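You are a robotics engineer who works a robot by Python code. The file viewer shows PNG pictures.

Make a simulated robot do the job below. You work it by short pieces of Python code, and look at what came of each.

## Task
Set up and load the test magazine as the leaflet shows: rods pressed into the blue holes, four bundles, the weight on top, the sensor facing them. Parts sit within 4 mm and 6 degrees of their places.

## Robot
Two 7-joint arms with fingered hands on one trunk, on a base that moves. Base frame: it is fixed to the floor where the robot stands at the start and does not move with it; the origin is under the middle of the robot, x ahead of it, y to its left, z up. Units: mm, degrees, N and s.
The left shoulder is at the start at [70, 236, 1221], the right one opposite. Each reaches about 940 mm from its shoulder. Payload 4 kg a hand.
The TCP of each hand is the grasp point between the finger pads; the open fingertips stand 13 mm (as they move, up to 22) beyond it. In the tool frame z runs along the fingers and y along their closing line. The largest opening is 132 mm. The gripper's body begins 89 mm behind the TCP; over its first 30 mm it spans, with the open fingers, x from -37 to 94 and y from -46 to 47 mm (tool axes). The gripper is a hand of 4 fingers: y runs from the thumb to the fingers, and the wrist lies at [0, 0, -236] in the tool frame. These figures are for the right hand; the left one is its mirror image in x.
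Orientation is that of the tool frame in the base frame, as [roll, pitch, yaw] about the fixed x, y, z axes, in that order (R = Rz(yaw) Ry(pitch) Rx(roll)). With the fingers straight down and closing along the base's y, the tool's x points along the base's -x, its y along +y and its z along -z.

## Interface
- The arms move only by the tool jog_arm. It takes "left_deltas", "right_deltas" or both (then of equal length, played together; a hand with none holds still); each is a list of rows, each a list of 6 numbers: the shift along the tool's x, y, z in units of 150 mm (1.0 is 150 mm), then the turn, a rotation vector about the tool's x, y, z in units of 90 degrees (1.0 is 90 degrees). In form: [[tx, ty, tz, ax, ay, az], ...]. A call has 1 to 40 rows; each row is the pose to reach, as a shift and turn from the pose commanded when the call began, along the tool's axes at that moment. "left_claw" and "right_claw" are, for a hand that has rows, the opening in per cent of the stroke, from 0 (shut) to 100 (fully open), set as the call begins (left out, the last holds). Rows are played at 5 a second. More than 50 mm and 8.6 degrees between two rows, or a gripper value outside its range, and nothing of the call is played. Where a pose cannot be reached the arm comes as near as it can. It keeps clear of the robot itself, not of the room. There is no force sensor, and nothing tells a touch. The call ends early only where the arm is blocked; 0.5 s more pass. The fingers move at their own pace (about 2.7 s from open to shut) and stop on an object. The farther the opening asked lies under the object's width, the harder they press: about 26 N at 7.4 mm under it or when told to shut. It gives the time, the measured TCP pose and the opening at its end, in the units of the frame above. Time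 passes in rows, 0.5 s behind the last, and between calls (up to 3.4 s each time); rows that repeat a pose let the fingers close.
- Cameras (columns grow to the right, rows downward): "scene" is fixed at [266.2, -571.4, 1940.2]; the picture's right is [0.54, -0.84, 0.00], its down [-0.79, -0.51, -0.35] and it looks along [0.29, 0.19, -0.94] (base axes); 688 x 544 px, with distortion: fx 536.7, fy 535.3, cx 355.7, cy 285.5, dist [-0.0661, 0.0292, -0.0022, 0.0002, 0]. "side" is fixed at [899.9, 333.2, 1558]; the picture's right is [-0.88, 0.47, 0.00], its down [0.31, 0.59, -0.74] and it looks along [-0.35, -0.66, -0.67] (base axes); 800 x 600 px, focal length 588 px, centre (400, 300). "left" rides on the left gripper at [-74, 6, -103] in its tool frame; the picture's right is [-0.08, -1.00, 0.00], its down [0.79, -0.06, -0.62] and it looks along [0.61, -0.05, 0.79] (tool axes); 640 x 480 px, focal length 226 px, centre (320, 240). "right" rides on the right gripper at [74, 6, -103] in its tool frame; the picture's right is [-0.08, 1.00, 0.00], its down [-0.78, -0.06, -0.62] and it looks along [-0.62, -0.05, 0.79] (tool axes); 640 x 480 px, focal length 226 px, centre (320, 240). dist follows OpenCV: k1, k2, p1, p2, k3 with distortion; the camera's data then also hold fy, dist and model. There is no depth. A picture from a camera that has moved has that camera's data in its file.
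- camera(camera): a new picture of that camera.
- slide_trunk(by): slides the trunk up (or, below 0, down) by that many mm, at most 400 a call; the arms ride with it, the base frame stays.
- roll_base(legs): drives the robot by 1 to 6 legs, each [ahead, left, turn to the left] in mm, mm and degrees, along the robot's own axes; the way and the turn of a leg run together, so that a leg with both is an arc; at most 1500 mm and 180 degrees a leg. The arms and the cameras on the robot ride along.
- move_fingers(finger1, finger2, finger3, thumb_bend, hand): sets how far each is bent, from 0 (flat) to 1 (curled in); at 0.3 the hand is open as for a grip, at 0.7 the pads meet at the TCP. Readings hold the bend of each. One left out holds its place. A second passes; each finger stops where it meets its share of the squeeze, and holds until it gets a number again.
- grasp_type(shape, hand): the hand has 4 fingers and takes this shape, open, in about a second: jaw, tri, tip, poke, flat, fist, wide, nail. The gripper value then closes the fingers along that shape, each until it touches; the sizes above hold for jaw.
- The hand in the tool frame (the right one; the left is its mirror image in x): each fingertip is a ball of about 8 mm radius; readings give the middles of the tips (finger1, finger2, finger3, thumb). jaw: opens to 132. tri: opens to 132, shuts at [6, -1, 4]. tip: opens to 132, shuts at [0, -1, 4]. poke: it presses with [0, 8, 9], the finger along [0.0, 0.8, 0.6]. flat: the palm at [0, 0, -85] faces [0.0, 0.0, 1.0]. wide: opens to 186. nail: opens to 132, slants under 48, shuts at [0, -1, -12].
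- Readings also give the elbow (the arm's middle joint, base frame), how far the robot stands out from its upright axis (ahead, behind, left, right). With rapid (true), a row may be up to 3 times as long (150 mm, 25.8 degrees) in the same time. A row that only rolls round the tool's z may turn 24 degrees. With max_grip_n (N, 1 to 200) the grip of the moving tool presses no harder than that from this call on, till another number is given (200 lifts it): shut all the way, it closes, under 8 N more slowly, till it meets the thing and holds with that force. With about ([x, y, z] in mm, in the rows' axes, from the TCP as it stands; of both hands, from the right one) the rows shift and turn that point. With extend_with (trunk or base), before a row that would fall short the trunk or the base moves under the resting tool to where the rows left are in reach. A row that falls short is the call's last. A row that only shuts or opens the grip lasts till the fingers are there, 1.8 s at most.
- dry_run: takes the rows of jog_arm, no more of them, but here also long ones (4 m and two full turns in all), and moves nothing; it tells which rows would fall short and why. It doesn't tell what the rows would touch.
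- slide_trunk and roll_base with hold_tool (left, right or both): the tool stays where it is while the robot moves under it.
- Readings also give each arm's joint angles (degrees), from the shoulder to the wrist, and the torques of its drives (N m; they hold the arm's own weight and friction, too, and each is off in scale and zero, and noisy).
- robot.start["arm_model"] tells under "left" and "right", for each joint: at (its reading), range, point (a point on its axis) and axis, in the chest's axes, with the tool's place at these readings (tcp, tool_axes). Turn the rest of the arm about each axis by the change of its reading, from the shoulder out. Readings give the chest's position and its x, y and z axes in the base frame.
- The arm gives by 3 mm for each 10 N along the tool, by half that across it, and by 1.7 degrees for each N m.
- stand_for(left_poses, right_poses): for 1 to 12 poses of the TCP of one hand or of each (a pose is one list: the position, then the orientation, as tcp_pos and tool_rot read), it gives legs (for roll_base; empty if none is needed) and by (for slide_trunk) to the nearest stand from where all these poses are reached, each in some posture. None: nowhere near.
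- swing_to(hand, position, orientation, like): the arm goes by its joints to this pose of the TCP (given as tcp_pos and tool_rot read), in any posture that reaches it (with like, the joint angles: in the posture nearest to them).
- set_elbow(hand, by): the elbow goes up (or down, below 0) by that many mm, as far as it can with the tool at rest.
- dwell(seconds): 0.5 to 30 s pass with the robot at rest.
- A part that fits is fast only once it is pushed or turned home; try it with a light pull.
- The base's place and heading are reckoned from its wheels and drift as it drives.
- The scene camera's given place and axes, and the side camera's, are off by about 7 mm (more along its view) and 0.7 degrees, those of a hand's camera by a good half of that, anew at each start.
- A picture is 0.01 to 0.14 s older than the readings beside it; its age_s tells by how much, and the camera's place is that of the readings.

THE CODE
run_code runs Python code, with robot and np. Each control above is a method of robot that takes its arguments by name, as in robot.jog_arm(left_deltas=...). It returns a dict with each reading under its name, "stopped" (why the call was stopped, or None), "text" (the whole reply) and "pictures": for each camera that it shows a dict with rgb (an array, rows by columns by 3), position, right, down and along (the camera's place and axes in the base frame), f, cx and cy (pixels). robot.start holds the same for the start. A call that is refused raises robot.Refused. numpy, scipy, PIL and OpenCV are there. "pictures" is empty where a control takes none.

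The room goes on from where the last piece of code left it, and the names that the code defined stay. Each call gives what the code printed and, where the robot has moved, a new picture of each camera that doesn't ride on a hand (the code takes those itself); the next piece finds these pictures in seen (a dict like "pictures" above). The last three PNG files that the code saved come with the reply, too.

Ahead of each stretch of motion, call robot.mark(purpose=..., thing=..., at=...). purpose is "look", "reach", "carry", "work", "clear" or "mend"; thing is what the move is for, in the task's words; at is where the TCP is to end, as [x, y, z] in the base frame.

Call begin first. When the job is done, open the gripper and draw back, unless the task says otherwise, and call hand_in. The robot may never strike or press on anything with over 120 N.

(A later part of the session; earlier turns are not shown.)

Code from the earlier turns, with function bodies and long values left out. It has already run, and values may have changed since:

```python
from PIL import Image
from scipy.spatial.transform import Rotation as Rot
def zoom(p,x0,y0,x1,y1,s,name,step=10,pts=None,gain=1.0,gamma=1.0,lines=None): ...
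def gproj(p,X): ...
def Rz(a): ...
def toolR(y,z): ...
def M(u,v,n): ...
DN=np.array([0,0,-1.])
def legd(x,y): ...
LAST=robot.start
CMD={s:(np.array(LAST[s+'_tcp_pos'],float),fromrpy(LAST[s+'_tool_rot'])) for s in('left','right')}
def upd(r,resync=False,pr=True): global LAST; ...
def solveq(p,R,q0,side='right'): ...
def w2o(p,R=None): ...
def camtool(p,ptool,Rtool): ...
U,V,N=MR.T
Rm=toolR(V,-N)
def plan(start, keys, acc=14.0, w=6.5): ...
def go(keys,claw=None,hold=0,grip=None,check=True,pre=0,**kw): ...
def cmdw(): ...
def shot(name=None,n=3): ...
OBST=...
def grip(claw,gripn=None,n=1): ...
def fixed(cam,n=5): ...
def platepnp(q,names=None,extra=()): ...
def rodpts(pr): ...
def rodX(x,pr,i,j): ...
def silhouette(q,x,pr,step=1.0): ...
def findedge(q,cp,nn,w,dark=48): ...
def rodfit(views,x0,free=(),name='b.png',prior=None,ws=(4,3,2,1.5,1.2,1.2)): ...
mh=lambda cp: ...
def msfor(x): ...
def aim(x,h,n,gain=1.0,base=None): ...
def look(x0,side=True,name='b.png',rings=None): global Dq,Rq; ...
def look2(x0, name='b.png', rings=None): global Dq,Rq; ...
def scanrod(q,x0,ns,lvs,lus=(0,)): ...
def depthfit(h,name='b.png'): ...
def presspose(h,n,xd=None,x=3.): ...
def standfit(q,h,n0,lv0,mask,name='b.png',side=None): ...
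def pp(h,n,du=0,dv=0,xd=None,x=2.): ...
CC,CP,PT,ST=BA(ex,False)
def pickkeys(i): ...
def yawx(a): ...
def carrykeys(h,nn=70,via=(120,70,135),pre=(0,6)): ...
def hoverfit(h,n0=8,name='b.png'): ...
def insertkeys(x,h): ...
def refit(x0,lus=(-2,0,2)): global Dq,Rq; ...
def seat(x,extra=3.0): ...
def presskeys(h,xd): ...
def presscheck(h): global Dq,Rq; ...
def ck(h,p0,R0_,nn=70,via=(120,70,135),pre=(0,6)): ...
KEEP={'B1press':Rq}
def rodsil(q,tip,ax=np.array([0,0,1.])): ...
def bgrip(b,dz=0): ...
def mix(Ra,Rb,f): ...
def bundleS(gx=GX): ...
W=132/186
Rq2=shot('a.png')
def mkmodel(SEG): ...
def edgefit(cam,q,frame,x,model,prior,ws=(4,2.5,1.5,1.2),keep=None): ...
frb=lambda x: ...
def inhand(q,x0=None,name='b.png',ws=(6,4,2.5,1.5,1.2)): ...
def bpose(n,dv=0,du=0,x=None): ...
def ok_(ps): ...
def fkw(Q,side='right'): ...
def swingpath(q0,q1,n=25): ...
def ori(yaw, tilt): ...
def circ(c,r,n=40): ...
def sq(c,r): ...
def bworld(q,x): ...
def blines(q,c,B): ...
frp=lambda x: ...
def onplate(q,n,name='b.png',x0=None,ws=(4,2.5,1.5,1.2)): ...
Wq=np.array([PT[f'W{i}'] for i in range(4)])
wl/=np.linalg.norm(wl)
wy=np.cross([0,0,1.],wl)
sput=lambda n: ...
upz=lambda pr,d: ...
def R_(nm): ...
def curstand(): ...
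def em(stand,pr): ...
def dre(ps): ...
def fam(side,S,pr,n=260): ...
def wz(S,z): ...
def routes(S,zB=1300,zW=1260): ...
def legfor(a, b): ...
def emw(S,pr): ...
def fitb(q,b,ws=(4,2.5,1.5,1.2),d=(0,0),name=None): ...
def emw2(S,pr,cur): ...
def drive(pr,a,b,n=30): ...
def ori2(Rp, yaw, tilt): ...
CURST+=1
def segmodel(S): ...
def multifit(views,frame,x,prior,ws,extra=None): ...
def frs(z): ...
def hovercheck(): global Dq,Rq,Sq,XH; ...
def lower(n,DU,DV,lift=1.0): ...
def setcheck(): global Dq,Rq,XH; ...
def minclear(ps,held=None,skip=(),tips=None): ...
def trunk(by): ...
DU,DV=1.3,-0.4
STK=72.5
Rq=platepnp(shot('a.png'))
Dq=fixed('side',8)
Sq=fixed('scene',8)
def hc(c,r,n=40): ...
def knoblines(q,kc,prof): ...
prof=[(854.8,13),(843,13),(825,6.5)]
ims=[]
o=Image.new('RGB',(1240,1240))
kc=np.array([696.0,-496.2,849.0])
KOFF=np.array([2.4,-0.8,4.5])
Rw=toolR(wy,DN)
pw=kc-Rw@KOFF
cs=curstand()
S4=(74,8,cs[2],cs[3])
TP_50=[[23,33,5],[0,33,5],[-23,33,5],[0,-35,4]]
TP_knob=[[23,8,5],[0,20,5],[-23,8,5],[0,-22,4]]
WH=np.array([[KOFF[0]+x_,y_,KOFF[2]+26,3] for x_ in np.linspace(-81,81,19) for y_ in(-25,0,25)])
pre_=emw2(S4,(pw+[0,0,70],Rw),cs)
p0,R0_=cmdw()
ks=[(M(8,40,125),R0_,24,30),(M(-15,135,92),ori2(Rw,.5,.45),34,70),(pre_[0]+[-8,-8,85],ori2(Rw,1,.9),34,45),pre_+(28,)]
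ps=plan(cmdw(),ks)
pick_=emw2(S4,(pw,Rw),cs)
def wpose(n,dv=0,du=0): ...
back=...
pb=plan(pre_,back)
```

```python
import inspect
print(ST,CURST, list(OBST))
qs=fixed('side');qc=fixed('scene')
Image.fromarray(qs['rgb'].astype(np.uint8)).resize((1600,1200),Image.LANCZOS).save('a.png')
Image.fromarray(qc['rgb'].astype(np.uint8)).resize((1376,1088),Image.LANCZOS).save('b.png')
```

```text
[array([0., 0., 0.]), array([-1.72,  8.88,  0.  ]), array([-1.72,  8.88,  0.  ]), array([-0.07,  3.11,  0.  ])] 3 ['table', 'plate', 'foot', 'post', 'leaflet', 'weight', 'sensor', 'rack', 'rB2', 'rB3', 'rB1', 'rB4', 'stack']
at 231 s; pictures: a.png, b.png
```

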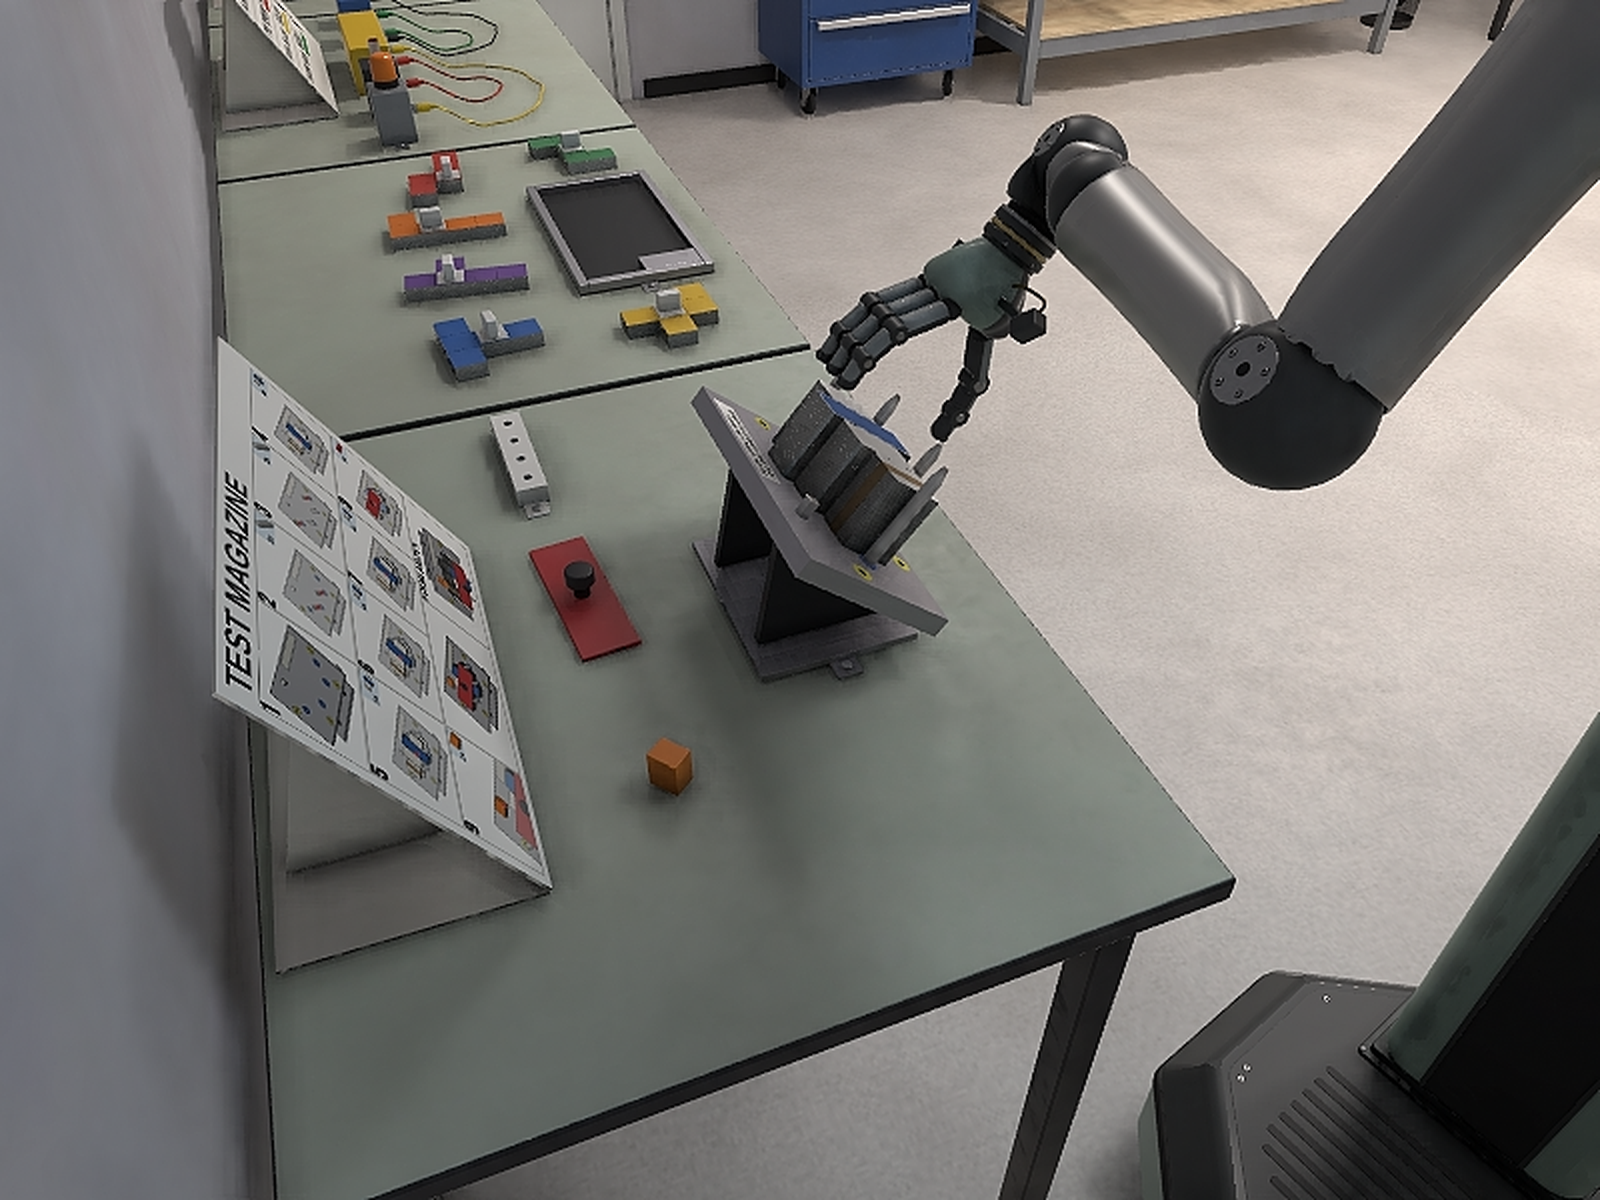

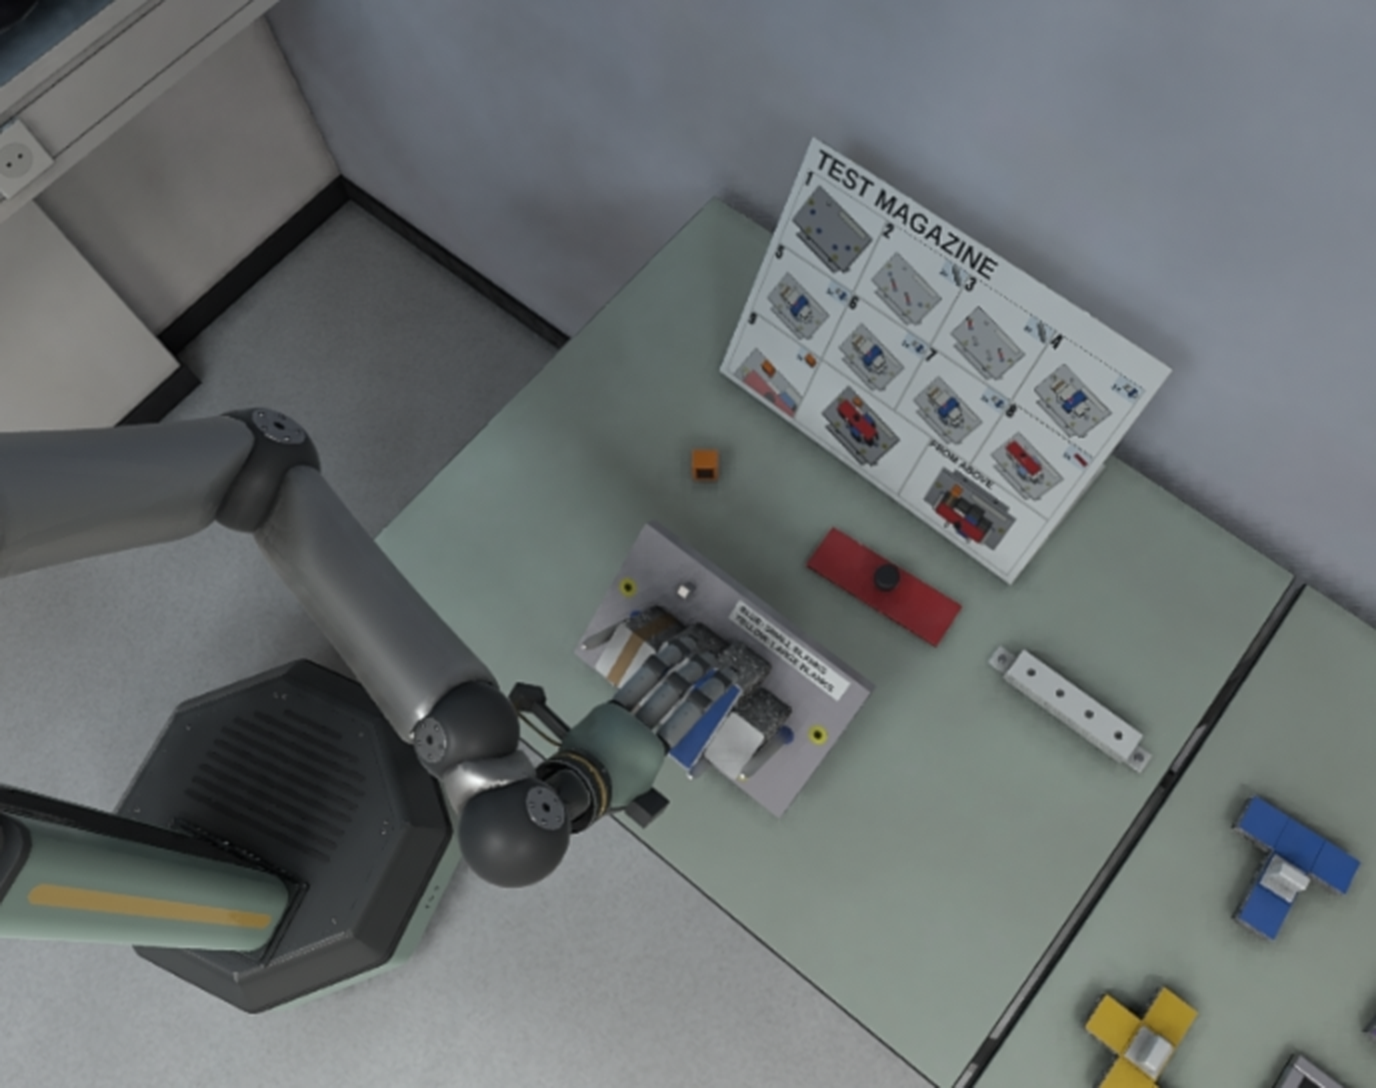

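```python
print(LAST['text'][-1500:])
print(minclear(plan(cmdw(),ks),tips=TP_50))
print(minclear(drive(pre_,cs,S4),tips=TP_50))
print(ok_(plan(cmdw(),ks)))
print(legfor(cs,S4), curstand())
```

```text
clock: 231.2
left_tcp_pos: [527.6, 227.9, 1460.5]
left_tool_rot: [179.9, -0.1, -170.5]
left_finger_gap: 131.7
left_shape: jaw
left_bend: [0.3, 0.3, 0.3, 0.3]
left_fingertips: [[-23.0, 74.8, 4.8], [-0.1, 73.6, 4.9], [22.3, 74.4, 4.6], [0.9, -76.3, 4.0]]
left_joint angles: [150.2, -1.0, -121.8, 82.5, -69.0, 63.6, -102.2]
left_joint torques: [15.58, 6.58, 2.58, -6.65, 0.07, -0.01, 0.09]
left_elbow: [263.7, 409.0, 1749.7]
right_tcp_pos: [415.8, -417.7, 1005.7]
right_tool_rot: [139.3, -0.2, 83.8]
right_finger_gap: 117.5
right_shape: wide
right_bend: [0.34, 0.34, 0.34, 0.34]
right_fingertips: [[24.3, 66.2, 6.2], [0.2, 66.7, 5.3], [-22.7, 67.0, 4.9], [0.8, -68.7, 4.5]]
right_joint angles: [39.9, 1.7, 109.0, 111.0, 11.4, -103.4, -107.9]
right_joint torques: [6.49, 8.8, -8.33, 6.4, -0.39, -0.25, 0.03]
right_elbow: [372.9, -59.0, 1183.5]
right joints allow a turn about the tool's z of: [310.0, -110.0]
trunk travel left (down, up): [-936.0, 4.0]
robot x, y, heading: [46.3, 166.5, 9.3]
stands out: [586.0, 288.0, 302.0, 684.0]
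chest position: [49.2, 164.2, 1456.7]
chest axes: [[0.9863, 0.1649, -0.0025], [-0.1649, 0.9863, 0.0014], [0.0027, -0.001, 1.0]]
[('hand:stack', 25.9), ('hand:rB3', 27.0), ('hand:rB2', 29.3)]
[('hand:plate', 30.9), ('hand:foot', 34.5), ('hand:weight', 56.2)]
OK
[1.7216976995858224, -160.89305689504204, 0.0] (46.3, 166.5, 9.3, 1456.7)
at 231 s; pictures: scene, side
```

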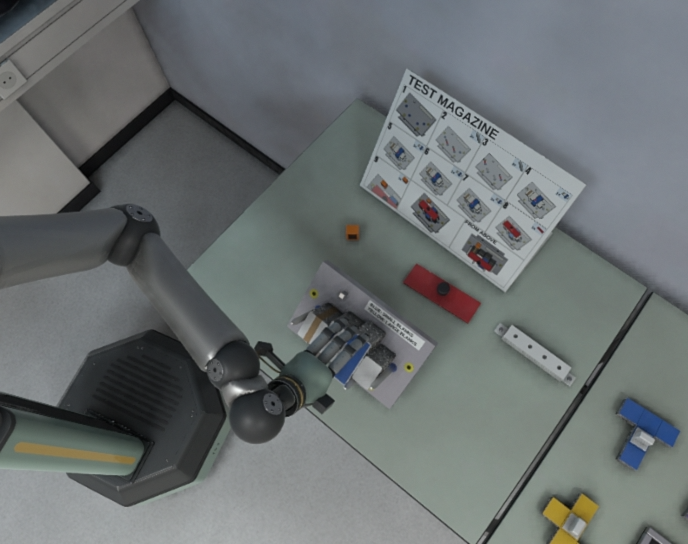

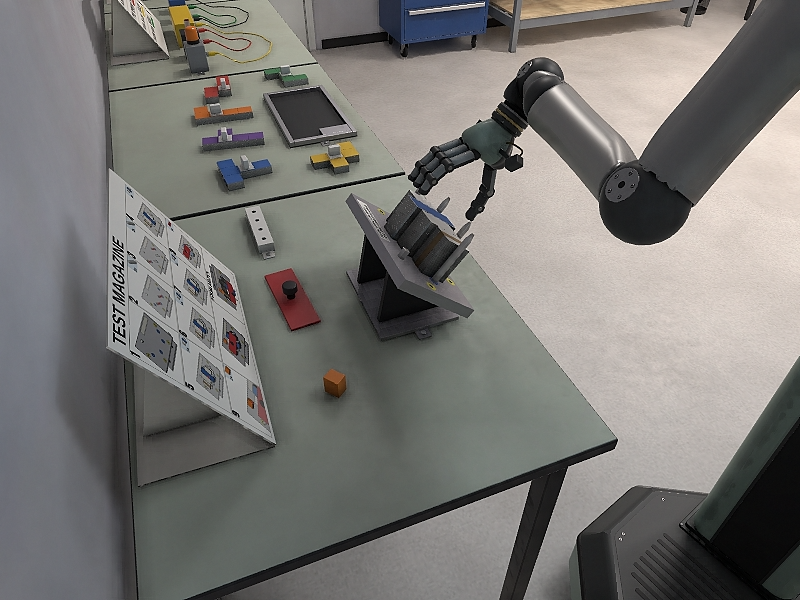

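```python
robot.mark(purpose='reach',thing='weight',at=[float(x) for x in pw.round(1)])
r=go(ks,claw=50*W)
if r is not None and not r['stopped']:
    r=upd(robot.roll_base(legs=[legfor(curstand(),S4)]),True)
    ST.append(ST[CURST].copy());CURST+=1
    qw=shot('a.png')
    print(cmdw())
```

```text
rows 14
t 234.3 stopped None tcp [668.1, -343.8, 921.2] [179.8, -0.1, 88.1] gap 50.3 q [29.2, 20.5, 32.4, 55.2, 8.9, -89.9, -35.2]
   tips [[23.1, 32.9, 5.1], [0.3, 32.4, 5.5], [-23.5, 33.2, 5.2], [0.2, -34.7, 3.8]] tau [11.46, 11.58, -0.94, 9.11, 0.14, 0.06, -0.02] base [46.3, 166.5, 9.3] chest [51.6, 163.8, 1455.9]
   off [-0.6  0.1 -2.3] [ 0.1 -0.2 -0. ]
t 236.4 stopped None tcp [694.5, -505.0, 922.6] [179.7, -0.1, 88.0] gap 50.3 q [29.2, 20.4, 32.5, 55.3, 8.9, -90.0, -35.2]
   tips [[23.1, 32.9, 5.1], [0.3, 32.4, 5.5], [-23.5, 33.2, 5.2], [0.2, -34.7, 3.8]] tau [11.47, 11.1, -1.24, 8.78, 0.19, -0.05, 0.02] base [71.6, 6.0, 9.4] chest [80.1, -0.8, 1456.1]
tool-cmd (tool axes) [-0.86  0.98  0.56] [ 0.09  0.   -0.12]
(array([ 694.79, -501.22,  922.6 ]), array([[ 0.03,  1.  ,  0.01],
       [ 1.  , -0.03,  0.  ],
       [ 0.  ,  0.01, -1.  ]]))
at 236 s; pictures: scene, side, a.png
```

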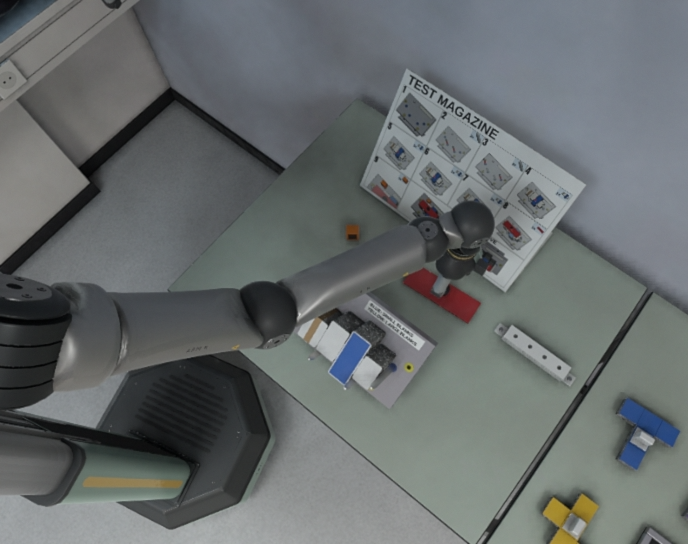

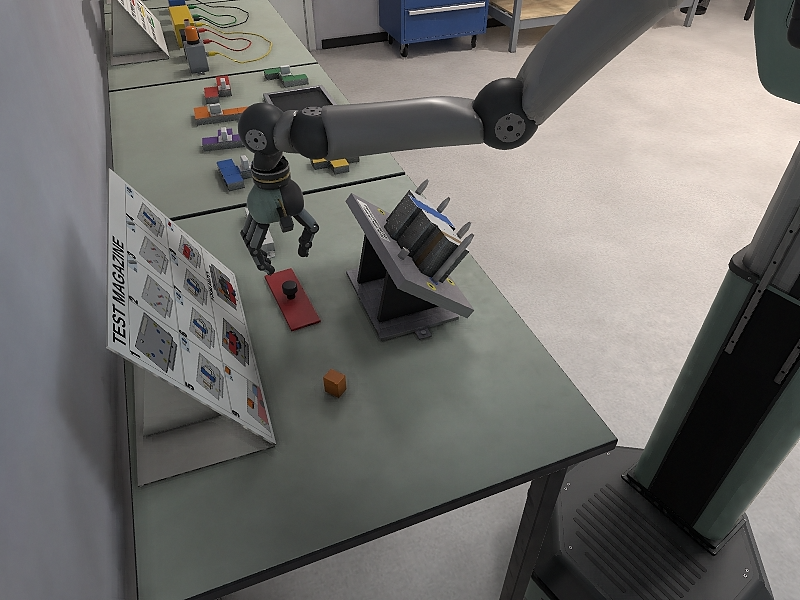

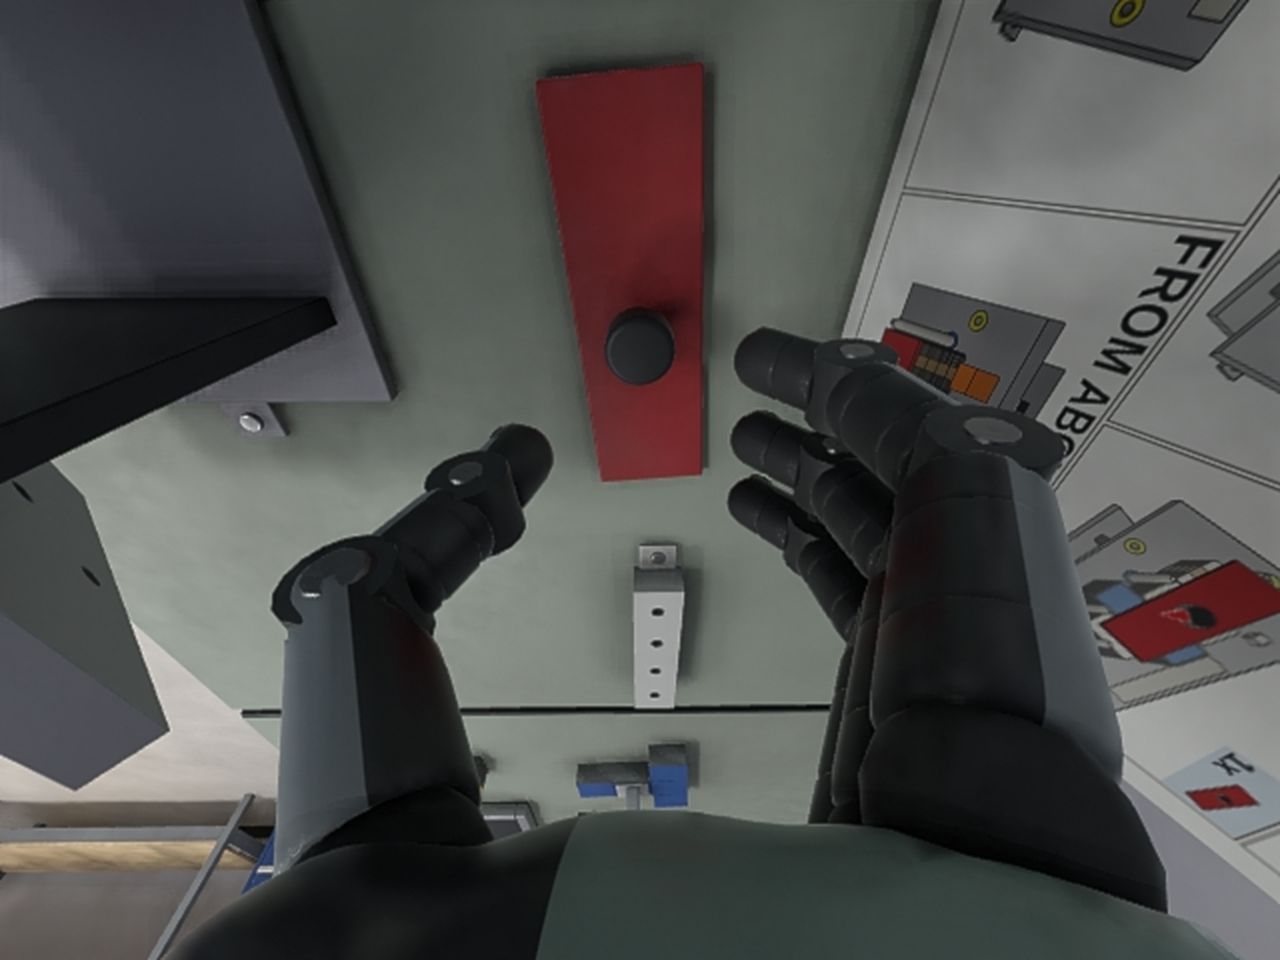

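```python
print(Wq,wl,wy,kc)
def wframe(x):
    R=Rz(x[2]);return np.array([x[0],x[1],x[3]]),R
# local: x along long axis, z up; origin at the middle of the top face
a0=np.degrees(np.arctan2(wl[1],wl[0]));print(a0)
def wmodel(L=168,Wd=55.7):
    l,w_=L/2,Wd/2
    return segmodel([((-l+2,-w_,0),(l-2,-w_,0)),((-l+2,w_,0),(l-2,w_,0)),((l,-w_+2,0),(l,w_-2,0)),((-l,-w_+2,0),(-l,w_-2,0))])
c0=np.mean(Wq,0);print(c0)
x0=[c0[0],c0[1],a0,825]
c,B=wframe(x0);P_=wmodel()[0]
box=lambda c,B,L=168,Wd=55.7:c+np.array([[-L/2,-Wd/2,0],[L/2,-Wd/2,0],[L/2,Wd/2,0],[-L/2,Wd/2,0],[-L/2,-Wd/2,0]])@B.T
zoom(qw,250,20,380,260,5,'a.png',gain=1.8,lines=[gproj(qw,box(c,B))]+knoblines(qw,kc,[(856,13.75),(842,13.75)]))
```

```text
[[ 670.39 -411.65  824.92]
 [ 726.23 -412.76  824.91]
 [ 721.16 -581.18  824.98]
 [ 665.59 -579.56  824.9 ]] [-0.03 -1.    0.  ] [ 1.   -0.03  0.  ] [ 696.  -496.2  849. ]
-91.68262249566045
[ 695.84 -496.29  824.93]
at 236 s; pictures: a.png
```

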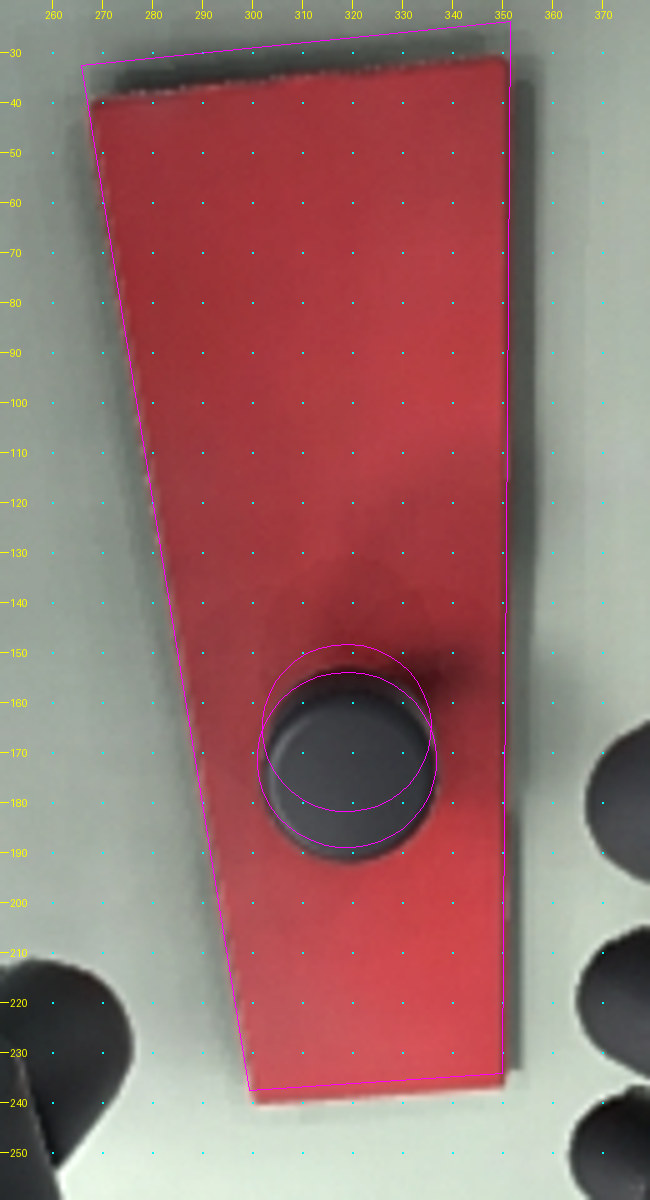

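```python
xw=multifit([(qw,wmodel())],wframe,[c0[0],c0[1]-3.5,a0,825],np.array([10,10,3,0.5]),(3,2,1.5,1.2))
print(xw)
c,B=wframe(xw)
zoom(qw,250,20,380,260,5,'a.png',gain=1.8,lines=[gproj(qw,box(c,B))]+knoblines(qw,c,[(856,13.75),(842,13.75)]))
zoom(qw,290,140,350,200,16,'b.png',gain=2.5,lines=knoblines(qw,c,[(856,13.75),(842,13.75)]))
print(TP_knob)
```

```text
res by edge [-0.11, 0.81, 0.12, -0.07]
[ 695.89 -499.54  -91.48  825.82]
[[23, 8, 5], [0, 20, 5], [-23, 8, 5], [0, -22, 4]]
at 236 s; pictures: a.png, b.png
```

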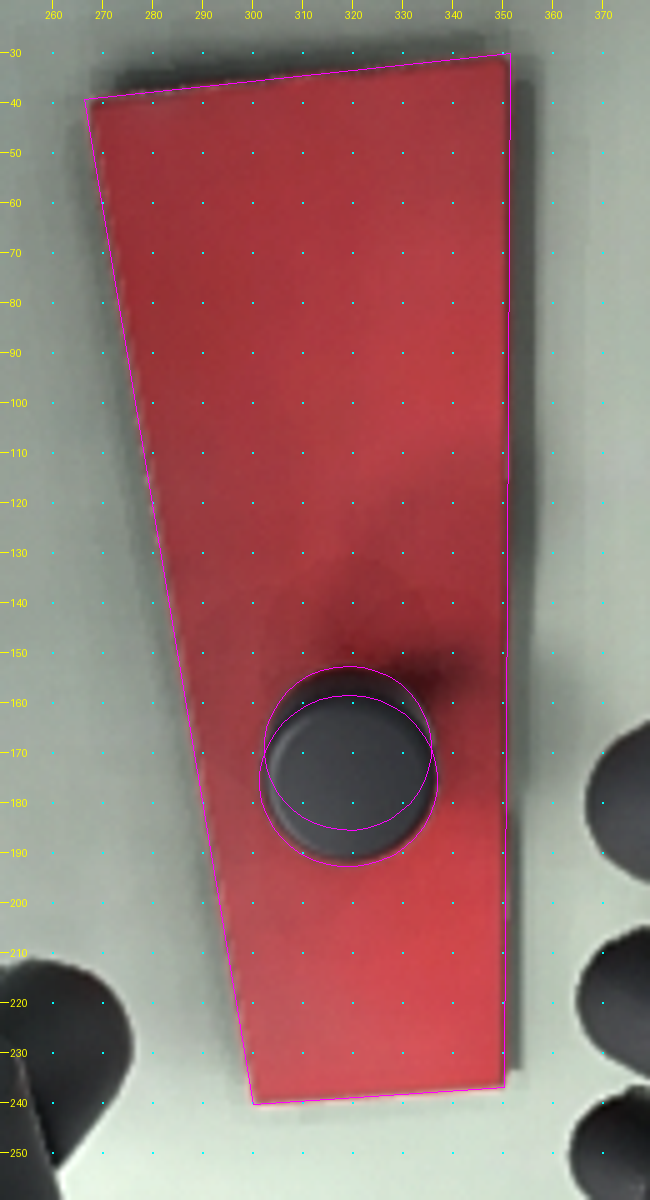

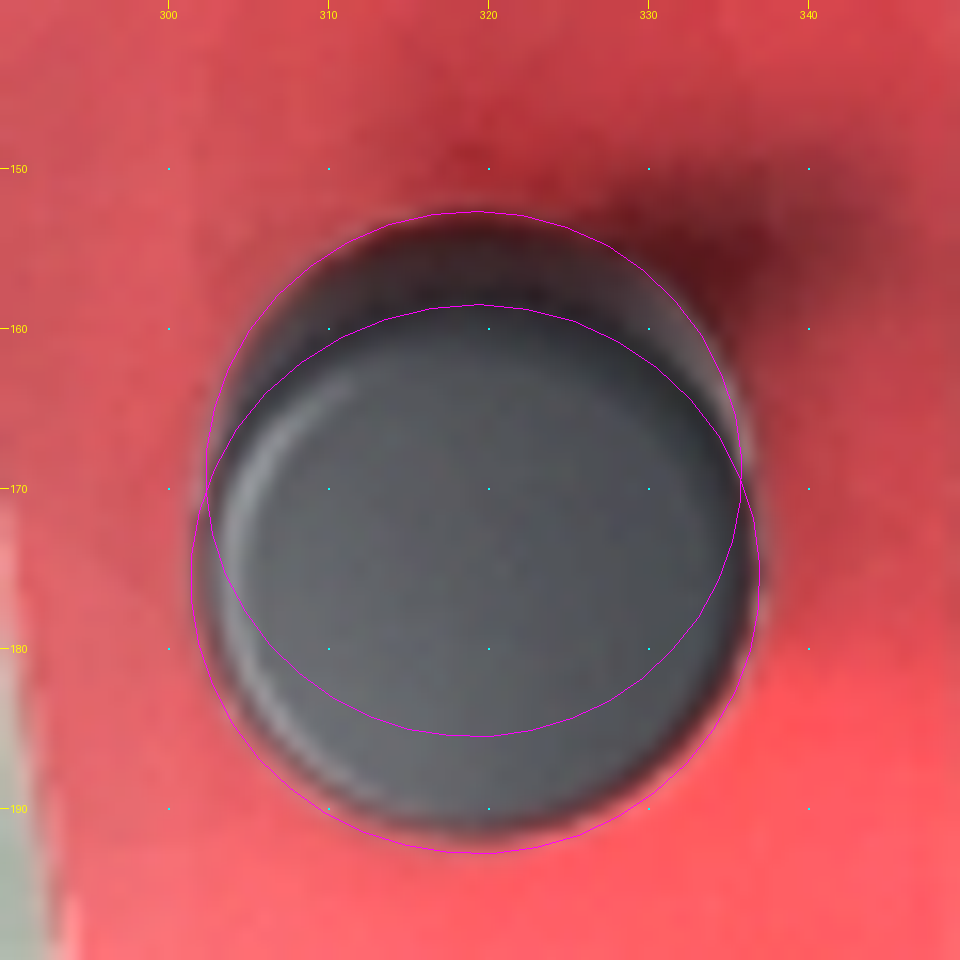

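```python
ST[CURST][:2]+=np.array([-0.05,3.1])
qw=shot()
xw=multifit([(qw,wmodel())],wframe,[c0[0],c0[1],a0,825.5],np.array([10,10,3,0.5]),(2,1.5,1.2));print(xw)
CMD['right']=w2o(*qw['tool'])
c,B=wframe(xw)
Rw=toolR(B[:,1],DN);print(Rw)
pw=np.array([c[0],c[1]+0.2,849.3])-Rw@KOFF;print(pw)
print(minclear([(pw,Rw)],tips=TP_50))
r=go([(pw+[0,0,30],Rw,22,10),(pw,Rw,10)],hold=1)
q1=shot('a.png')
print(q1['tool'][1].T@(np.array([c[0],c[1],849.3])-q1['tool'][0]))
```

```text
tool-cmd (tool axes) [-0.86  0.98  0.56] [ 0.09  0.   -0.12]
   res by edge [-0.19, 0.73, 0.13, -0.09]
[ 695.83 -496.45  -91.49  825.79]
[[ 0.03  1.    0.  ]
 [ 1.   -0.03  0.  ]
 [ 0.    0.   -1.  ]]
[ 696.56 -498.67  853.8 ]
[('hand:weight', 9.3), ('hand:table', 16.3), ('hand:leaflet', 45.5)]
rows 7
t 238.7 stopped None tcp [695.3, -504.9, 854.5] [179.7, -0.1, 88.0] gap 50.3 q [33.0, 22.3, 33.1, 37.5, 6.7, -76.1, -34.3]
   tips [[23.1, 32.9, 5.1], [0.3, 32.4, 5.5], [-23.5, 33.2, 5.2], [0.2, -34.7, 3.8]] tau [11.56, 11.87, -0.77, 8.26, -0.01, -0.03, 0.0] base [71.6, 6.2, 9.4] chest [79.3, 2.1, 1457.6]
   off [-1.   0.7  0.7] [ 0.1 -0.3 -0.3]
tool-cmd (tool axes) [ 0.18 -0.03  0.34] [-0.32  0.    0.23]
[ 2.02 -0.8   4.16]
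at 239 s; pictures: scene, side, a.png
```

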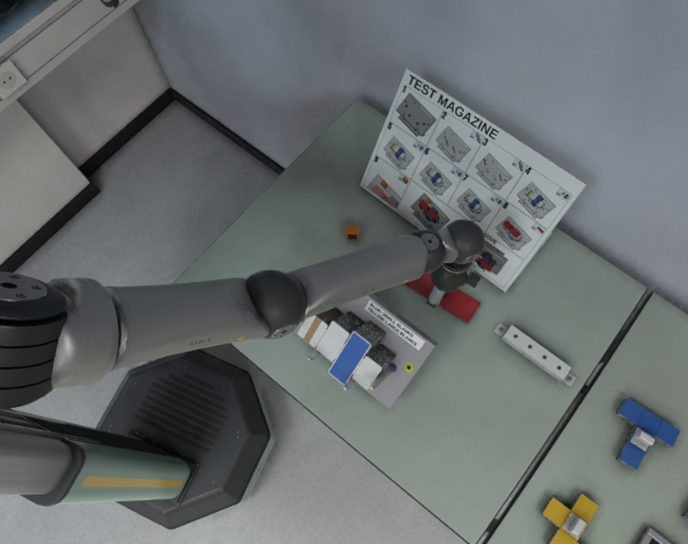

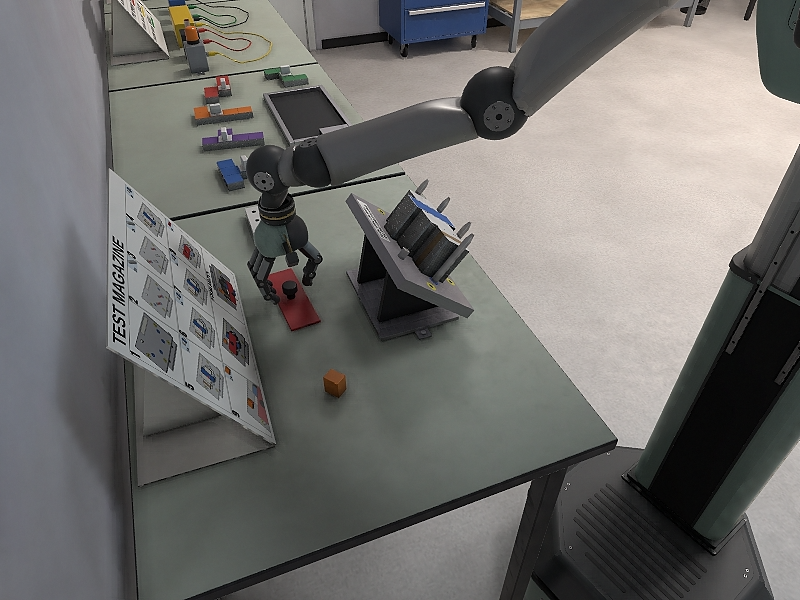

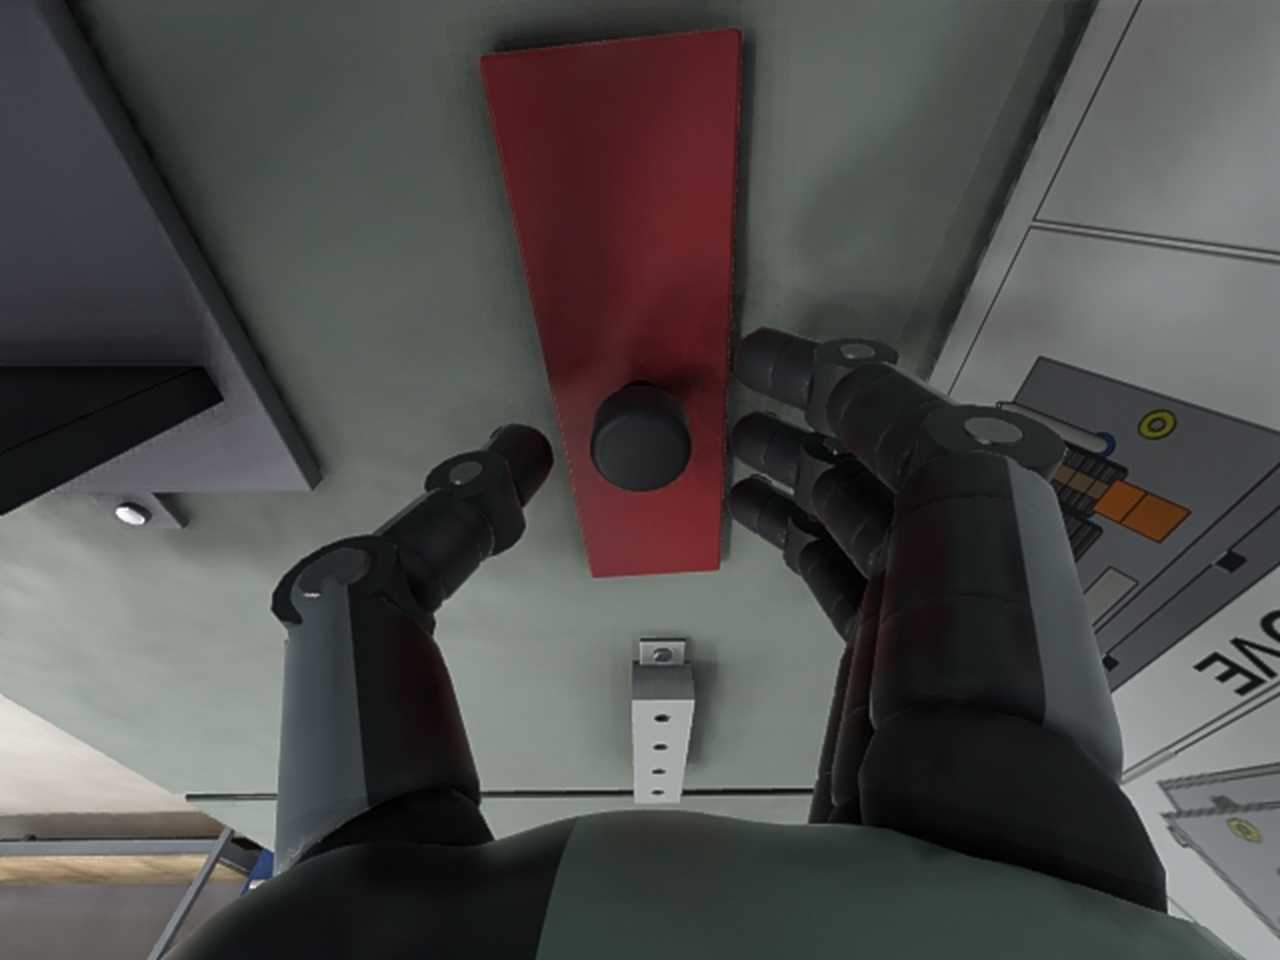

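```python
KEEP['wpick']=q1;KEEP['whover']=qw
x1=multifit([(q1,wmodel())],wframe,xw,np.array([10,10,3,2]),(2.5,1.5,1.2));print(x1)
kt=q1['tool'][1].T@(np.array([x1[0],x1[1],x1[3]+23.5])-q1['tool'][0]);print('knob in tool',kt)
zoom(q1,280,180,360,260,12,'b.png',gain=2.5,lines=knoblines(q1,x1,[(x1[3]+30.2,13.75),(x1[3]+16.2,13.75)]))
if abs(kt[0]-2.4)<1.2 and abs(kt[1]+.8)<1.5 and abs(kt[2]-4.5)<2:
    grip(0,20,1)
    q2=shot('a.png')
```

```text
res by edge [-0.01, 0.22, 0.08, 0.01]
[ 696.75 -496.62  -91.56  825.  ]
knob in tool [1.88 0.12 4.97]
t 240.6 stopped None tcp [695.2, -505.0, 854.5] [179.7, -0.1, 88.0] gap 18.3 q [33.0, 22.3, 33.1, 37.5, 6.7, -76.1, -34.3]
   tips [[23.8, 8.9, 5.1], [-0.3, 21.3, 5.3], [-23.6, 12.9, 5.1], [-0.2, -22.7, 4.4]] tau [11.56, 11.37, -1.59, 8.81, 0.01, 0.05, 0.05] base [71.6, 6.2, 9.4] chest [79.2, 2.0, 1457.6]
tool-cmd (tool axes) [ 0.07 -0.23  0.34] [-0.31  0.    0.23]
at 241 s; pictures: scene, side, b.png, a.png
```

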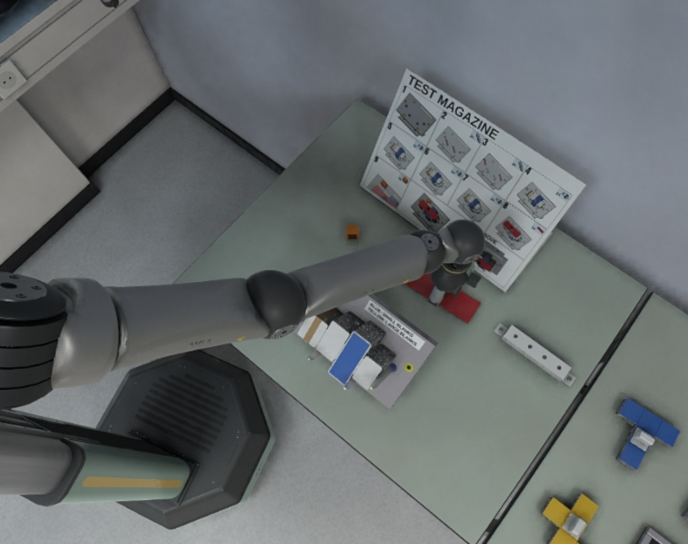

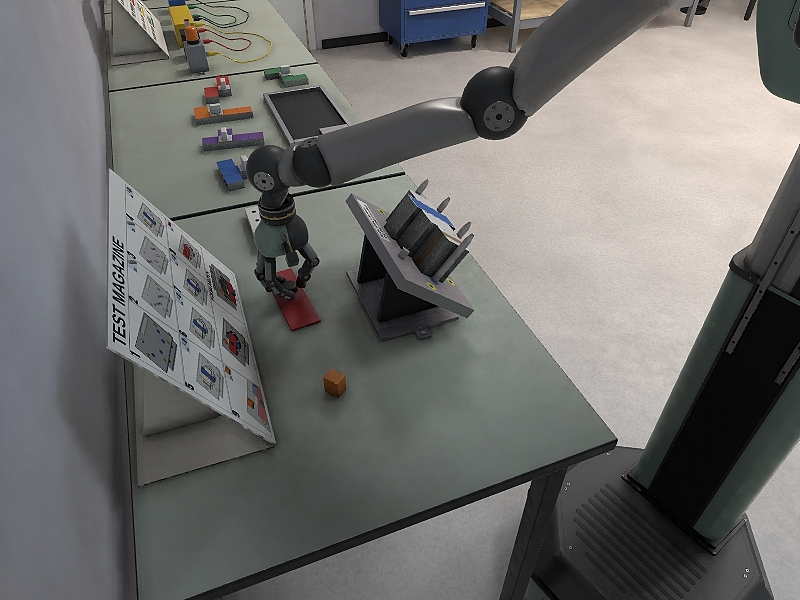

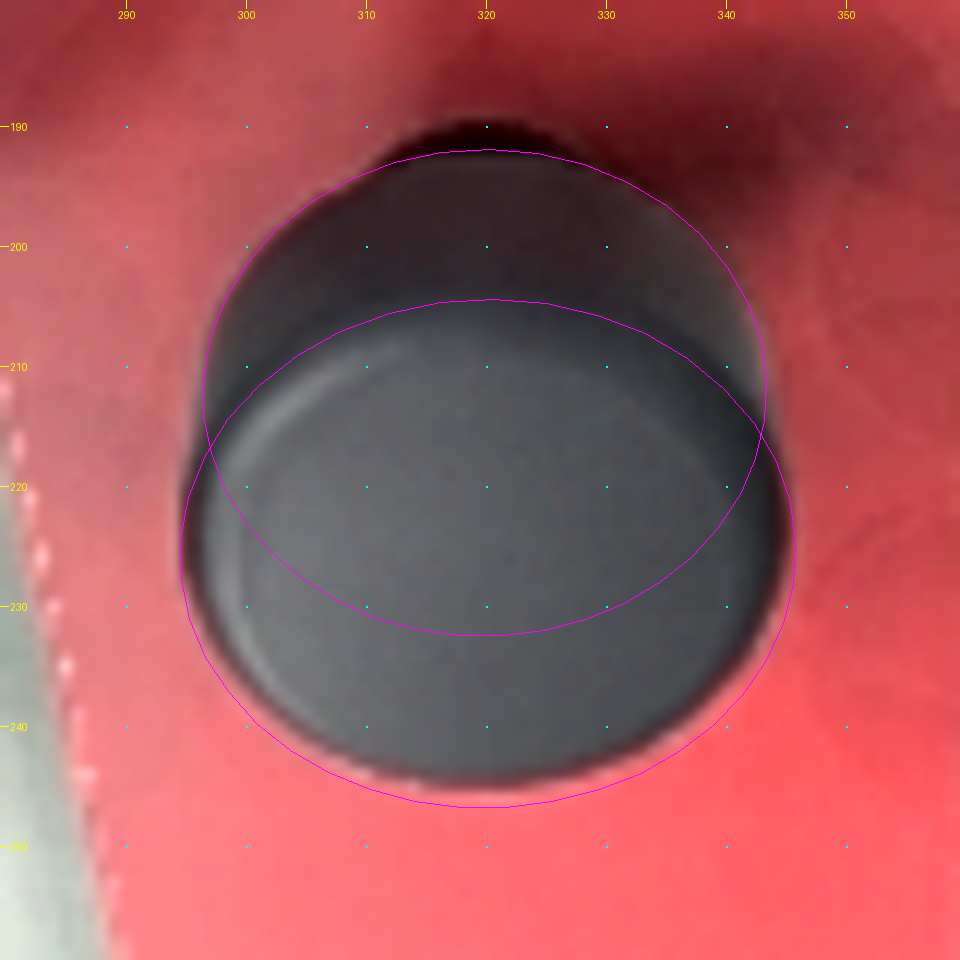

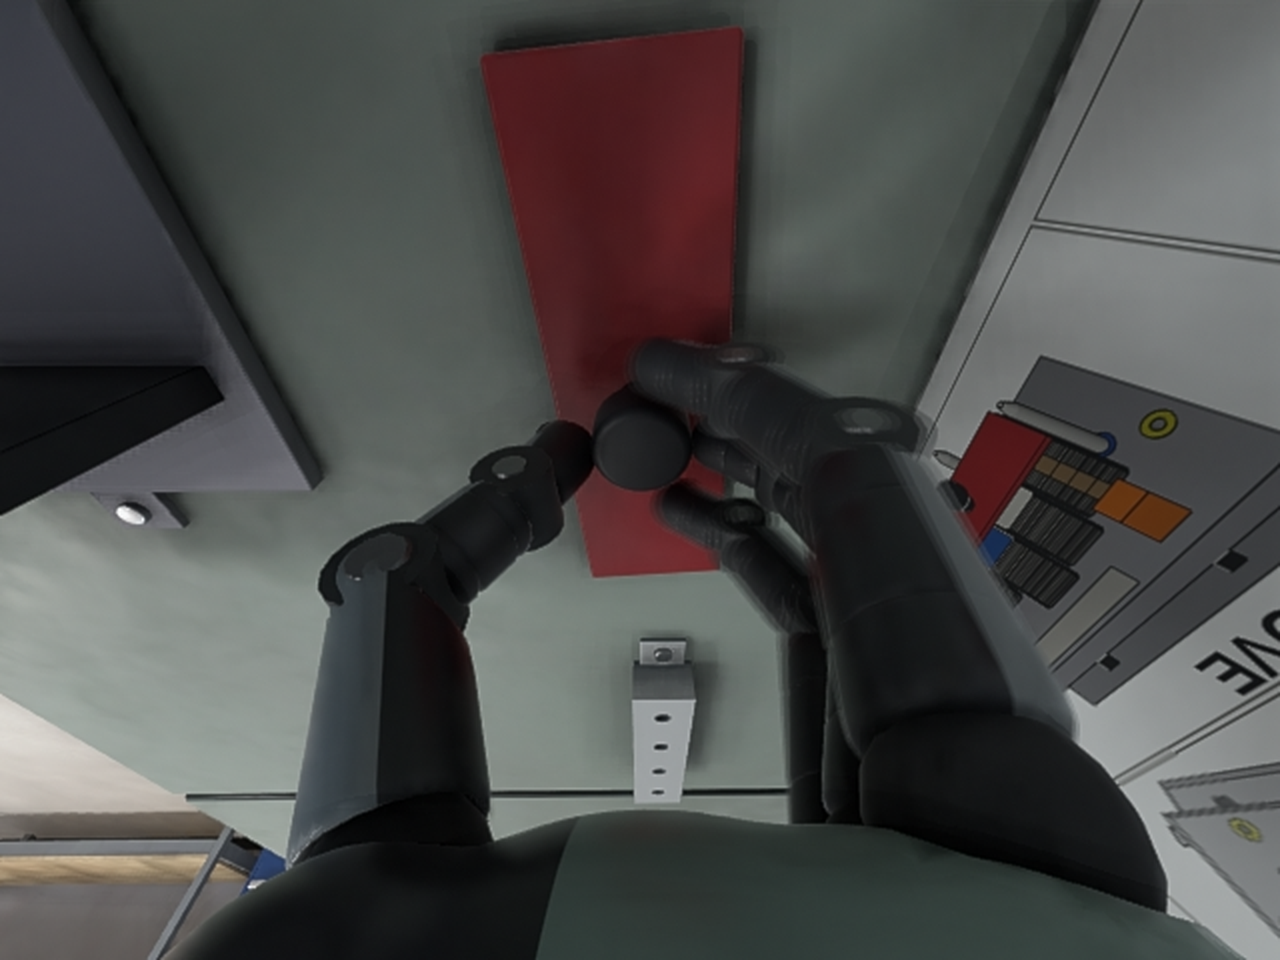

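```python
robot.mark(purpose='carry',thing='weight',at=[float(x) for x in wpose(STK)[0].round(1)])
p0,R0=cmdw()
r=go([(p0+[0,0,8],R0,4)])
q3=shot('a.png')
def w6(x):
    return np.array(x[:3]),Rot.from_rotvec(np.radians(x[3:6])).as_matrix()@np.diag([-1,1,-1.])
def knobmodel():
    a=np.radians(np.linspace(-70,70,24));P_=np.c_[13.3*np.cos(a),13.3*np.sin(a),0*a+29.3];T_=np.c_[-np.sin(a),np.cos(a),0*a];return P_,T_,np.full(24,4)
def wfit(q,x0=(2.4,0,28.3,0,0,0),ws=(4,2.5,1.5,1.2),name='b.png',model=None):
    qt=camtool(q)
    x=multifit([(qt,model or wmodel())],w6,x0,np.array([5,5,2,5,5,5]),ws)
    c,B=w6(x)
    zoom(qt,200,0,420,310,4,name,gain=1.8,lines=[gproj(qt,box(c,B)),gproj(qt,c+hc([0,0,30],13.5)@B.T)])
    return x
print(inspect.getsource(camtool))
xh=wfit(q3);print(xh)
```

```text
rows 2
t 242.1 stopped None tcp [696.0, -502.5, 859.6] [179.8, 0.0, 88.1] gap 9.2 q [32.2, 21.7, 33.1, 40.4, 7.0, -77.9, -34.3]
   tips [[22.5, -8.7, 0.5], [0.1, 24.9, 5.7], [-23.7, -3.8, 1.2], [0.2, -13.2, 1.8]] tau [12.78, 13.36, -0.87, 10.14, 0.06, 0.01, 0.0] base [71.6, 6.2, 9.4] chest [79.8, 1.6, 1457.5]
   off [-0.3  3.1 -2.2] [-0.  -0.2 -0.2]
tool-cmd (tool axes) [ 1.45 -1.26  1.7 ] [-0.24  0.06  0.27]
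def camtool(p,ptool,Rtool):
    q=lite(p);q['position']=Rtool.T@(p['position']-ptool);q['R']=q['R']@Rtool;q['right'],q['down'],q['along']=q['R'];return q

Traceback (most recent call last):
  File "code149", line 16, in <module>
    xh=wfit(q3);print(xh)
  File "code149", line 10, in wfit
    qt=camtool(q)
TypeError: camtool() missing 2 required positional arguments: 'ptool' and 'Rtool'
at 242 s; pictures: scene, side, a.png
```

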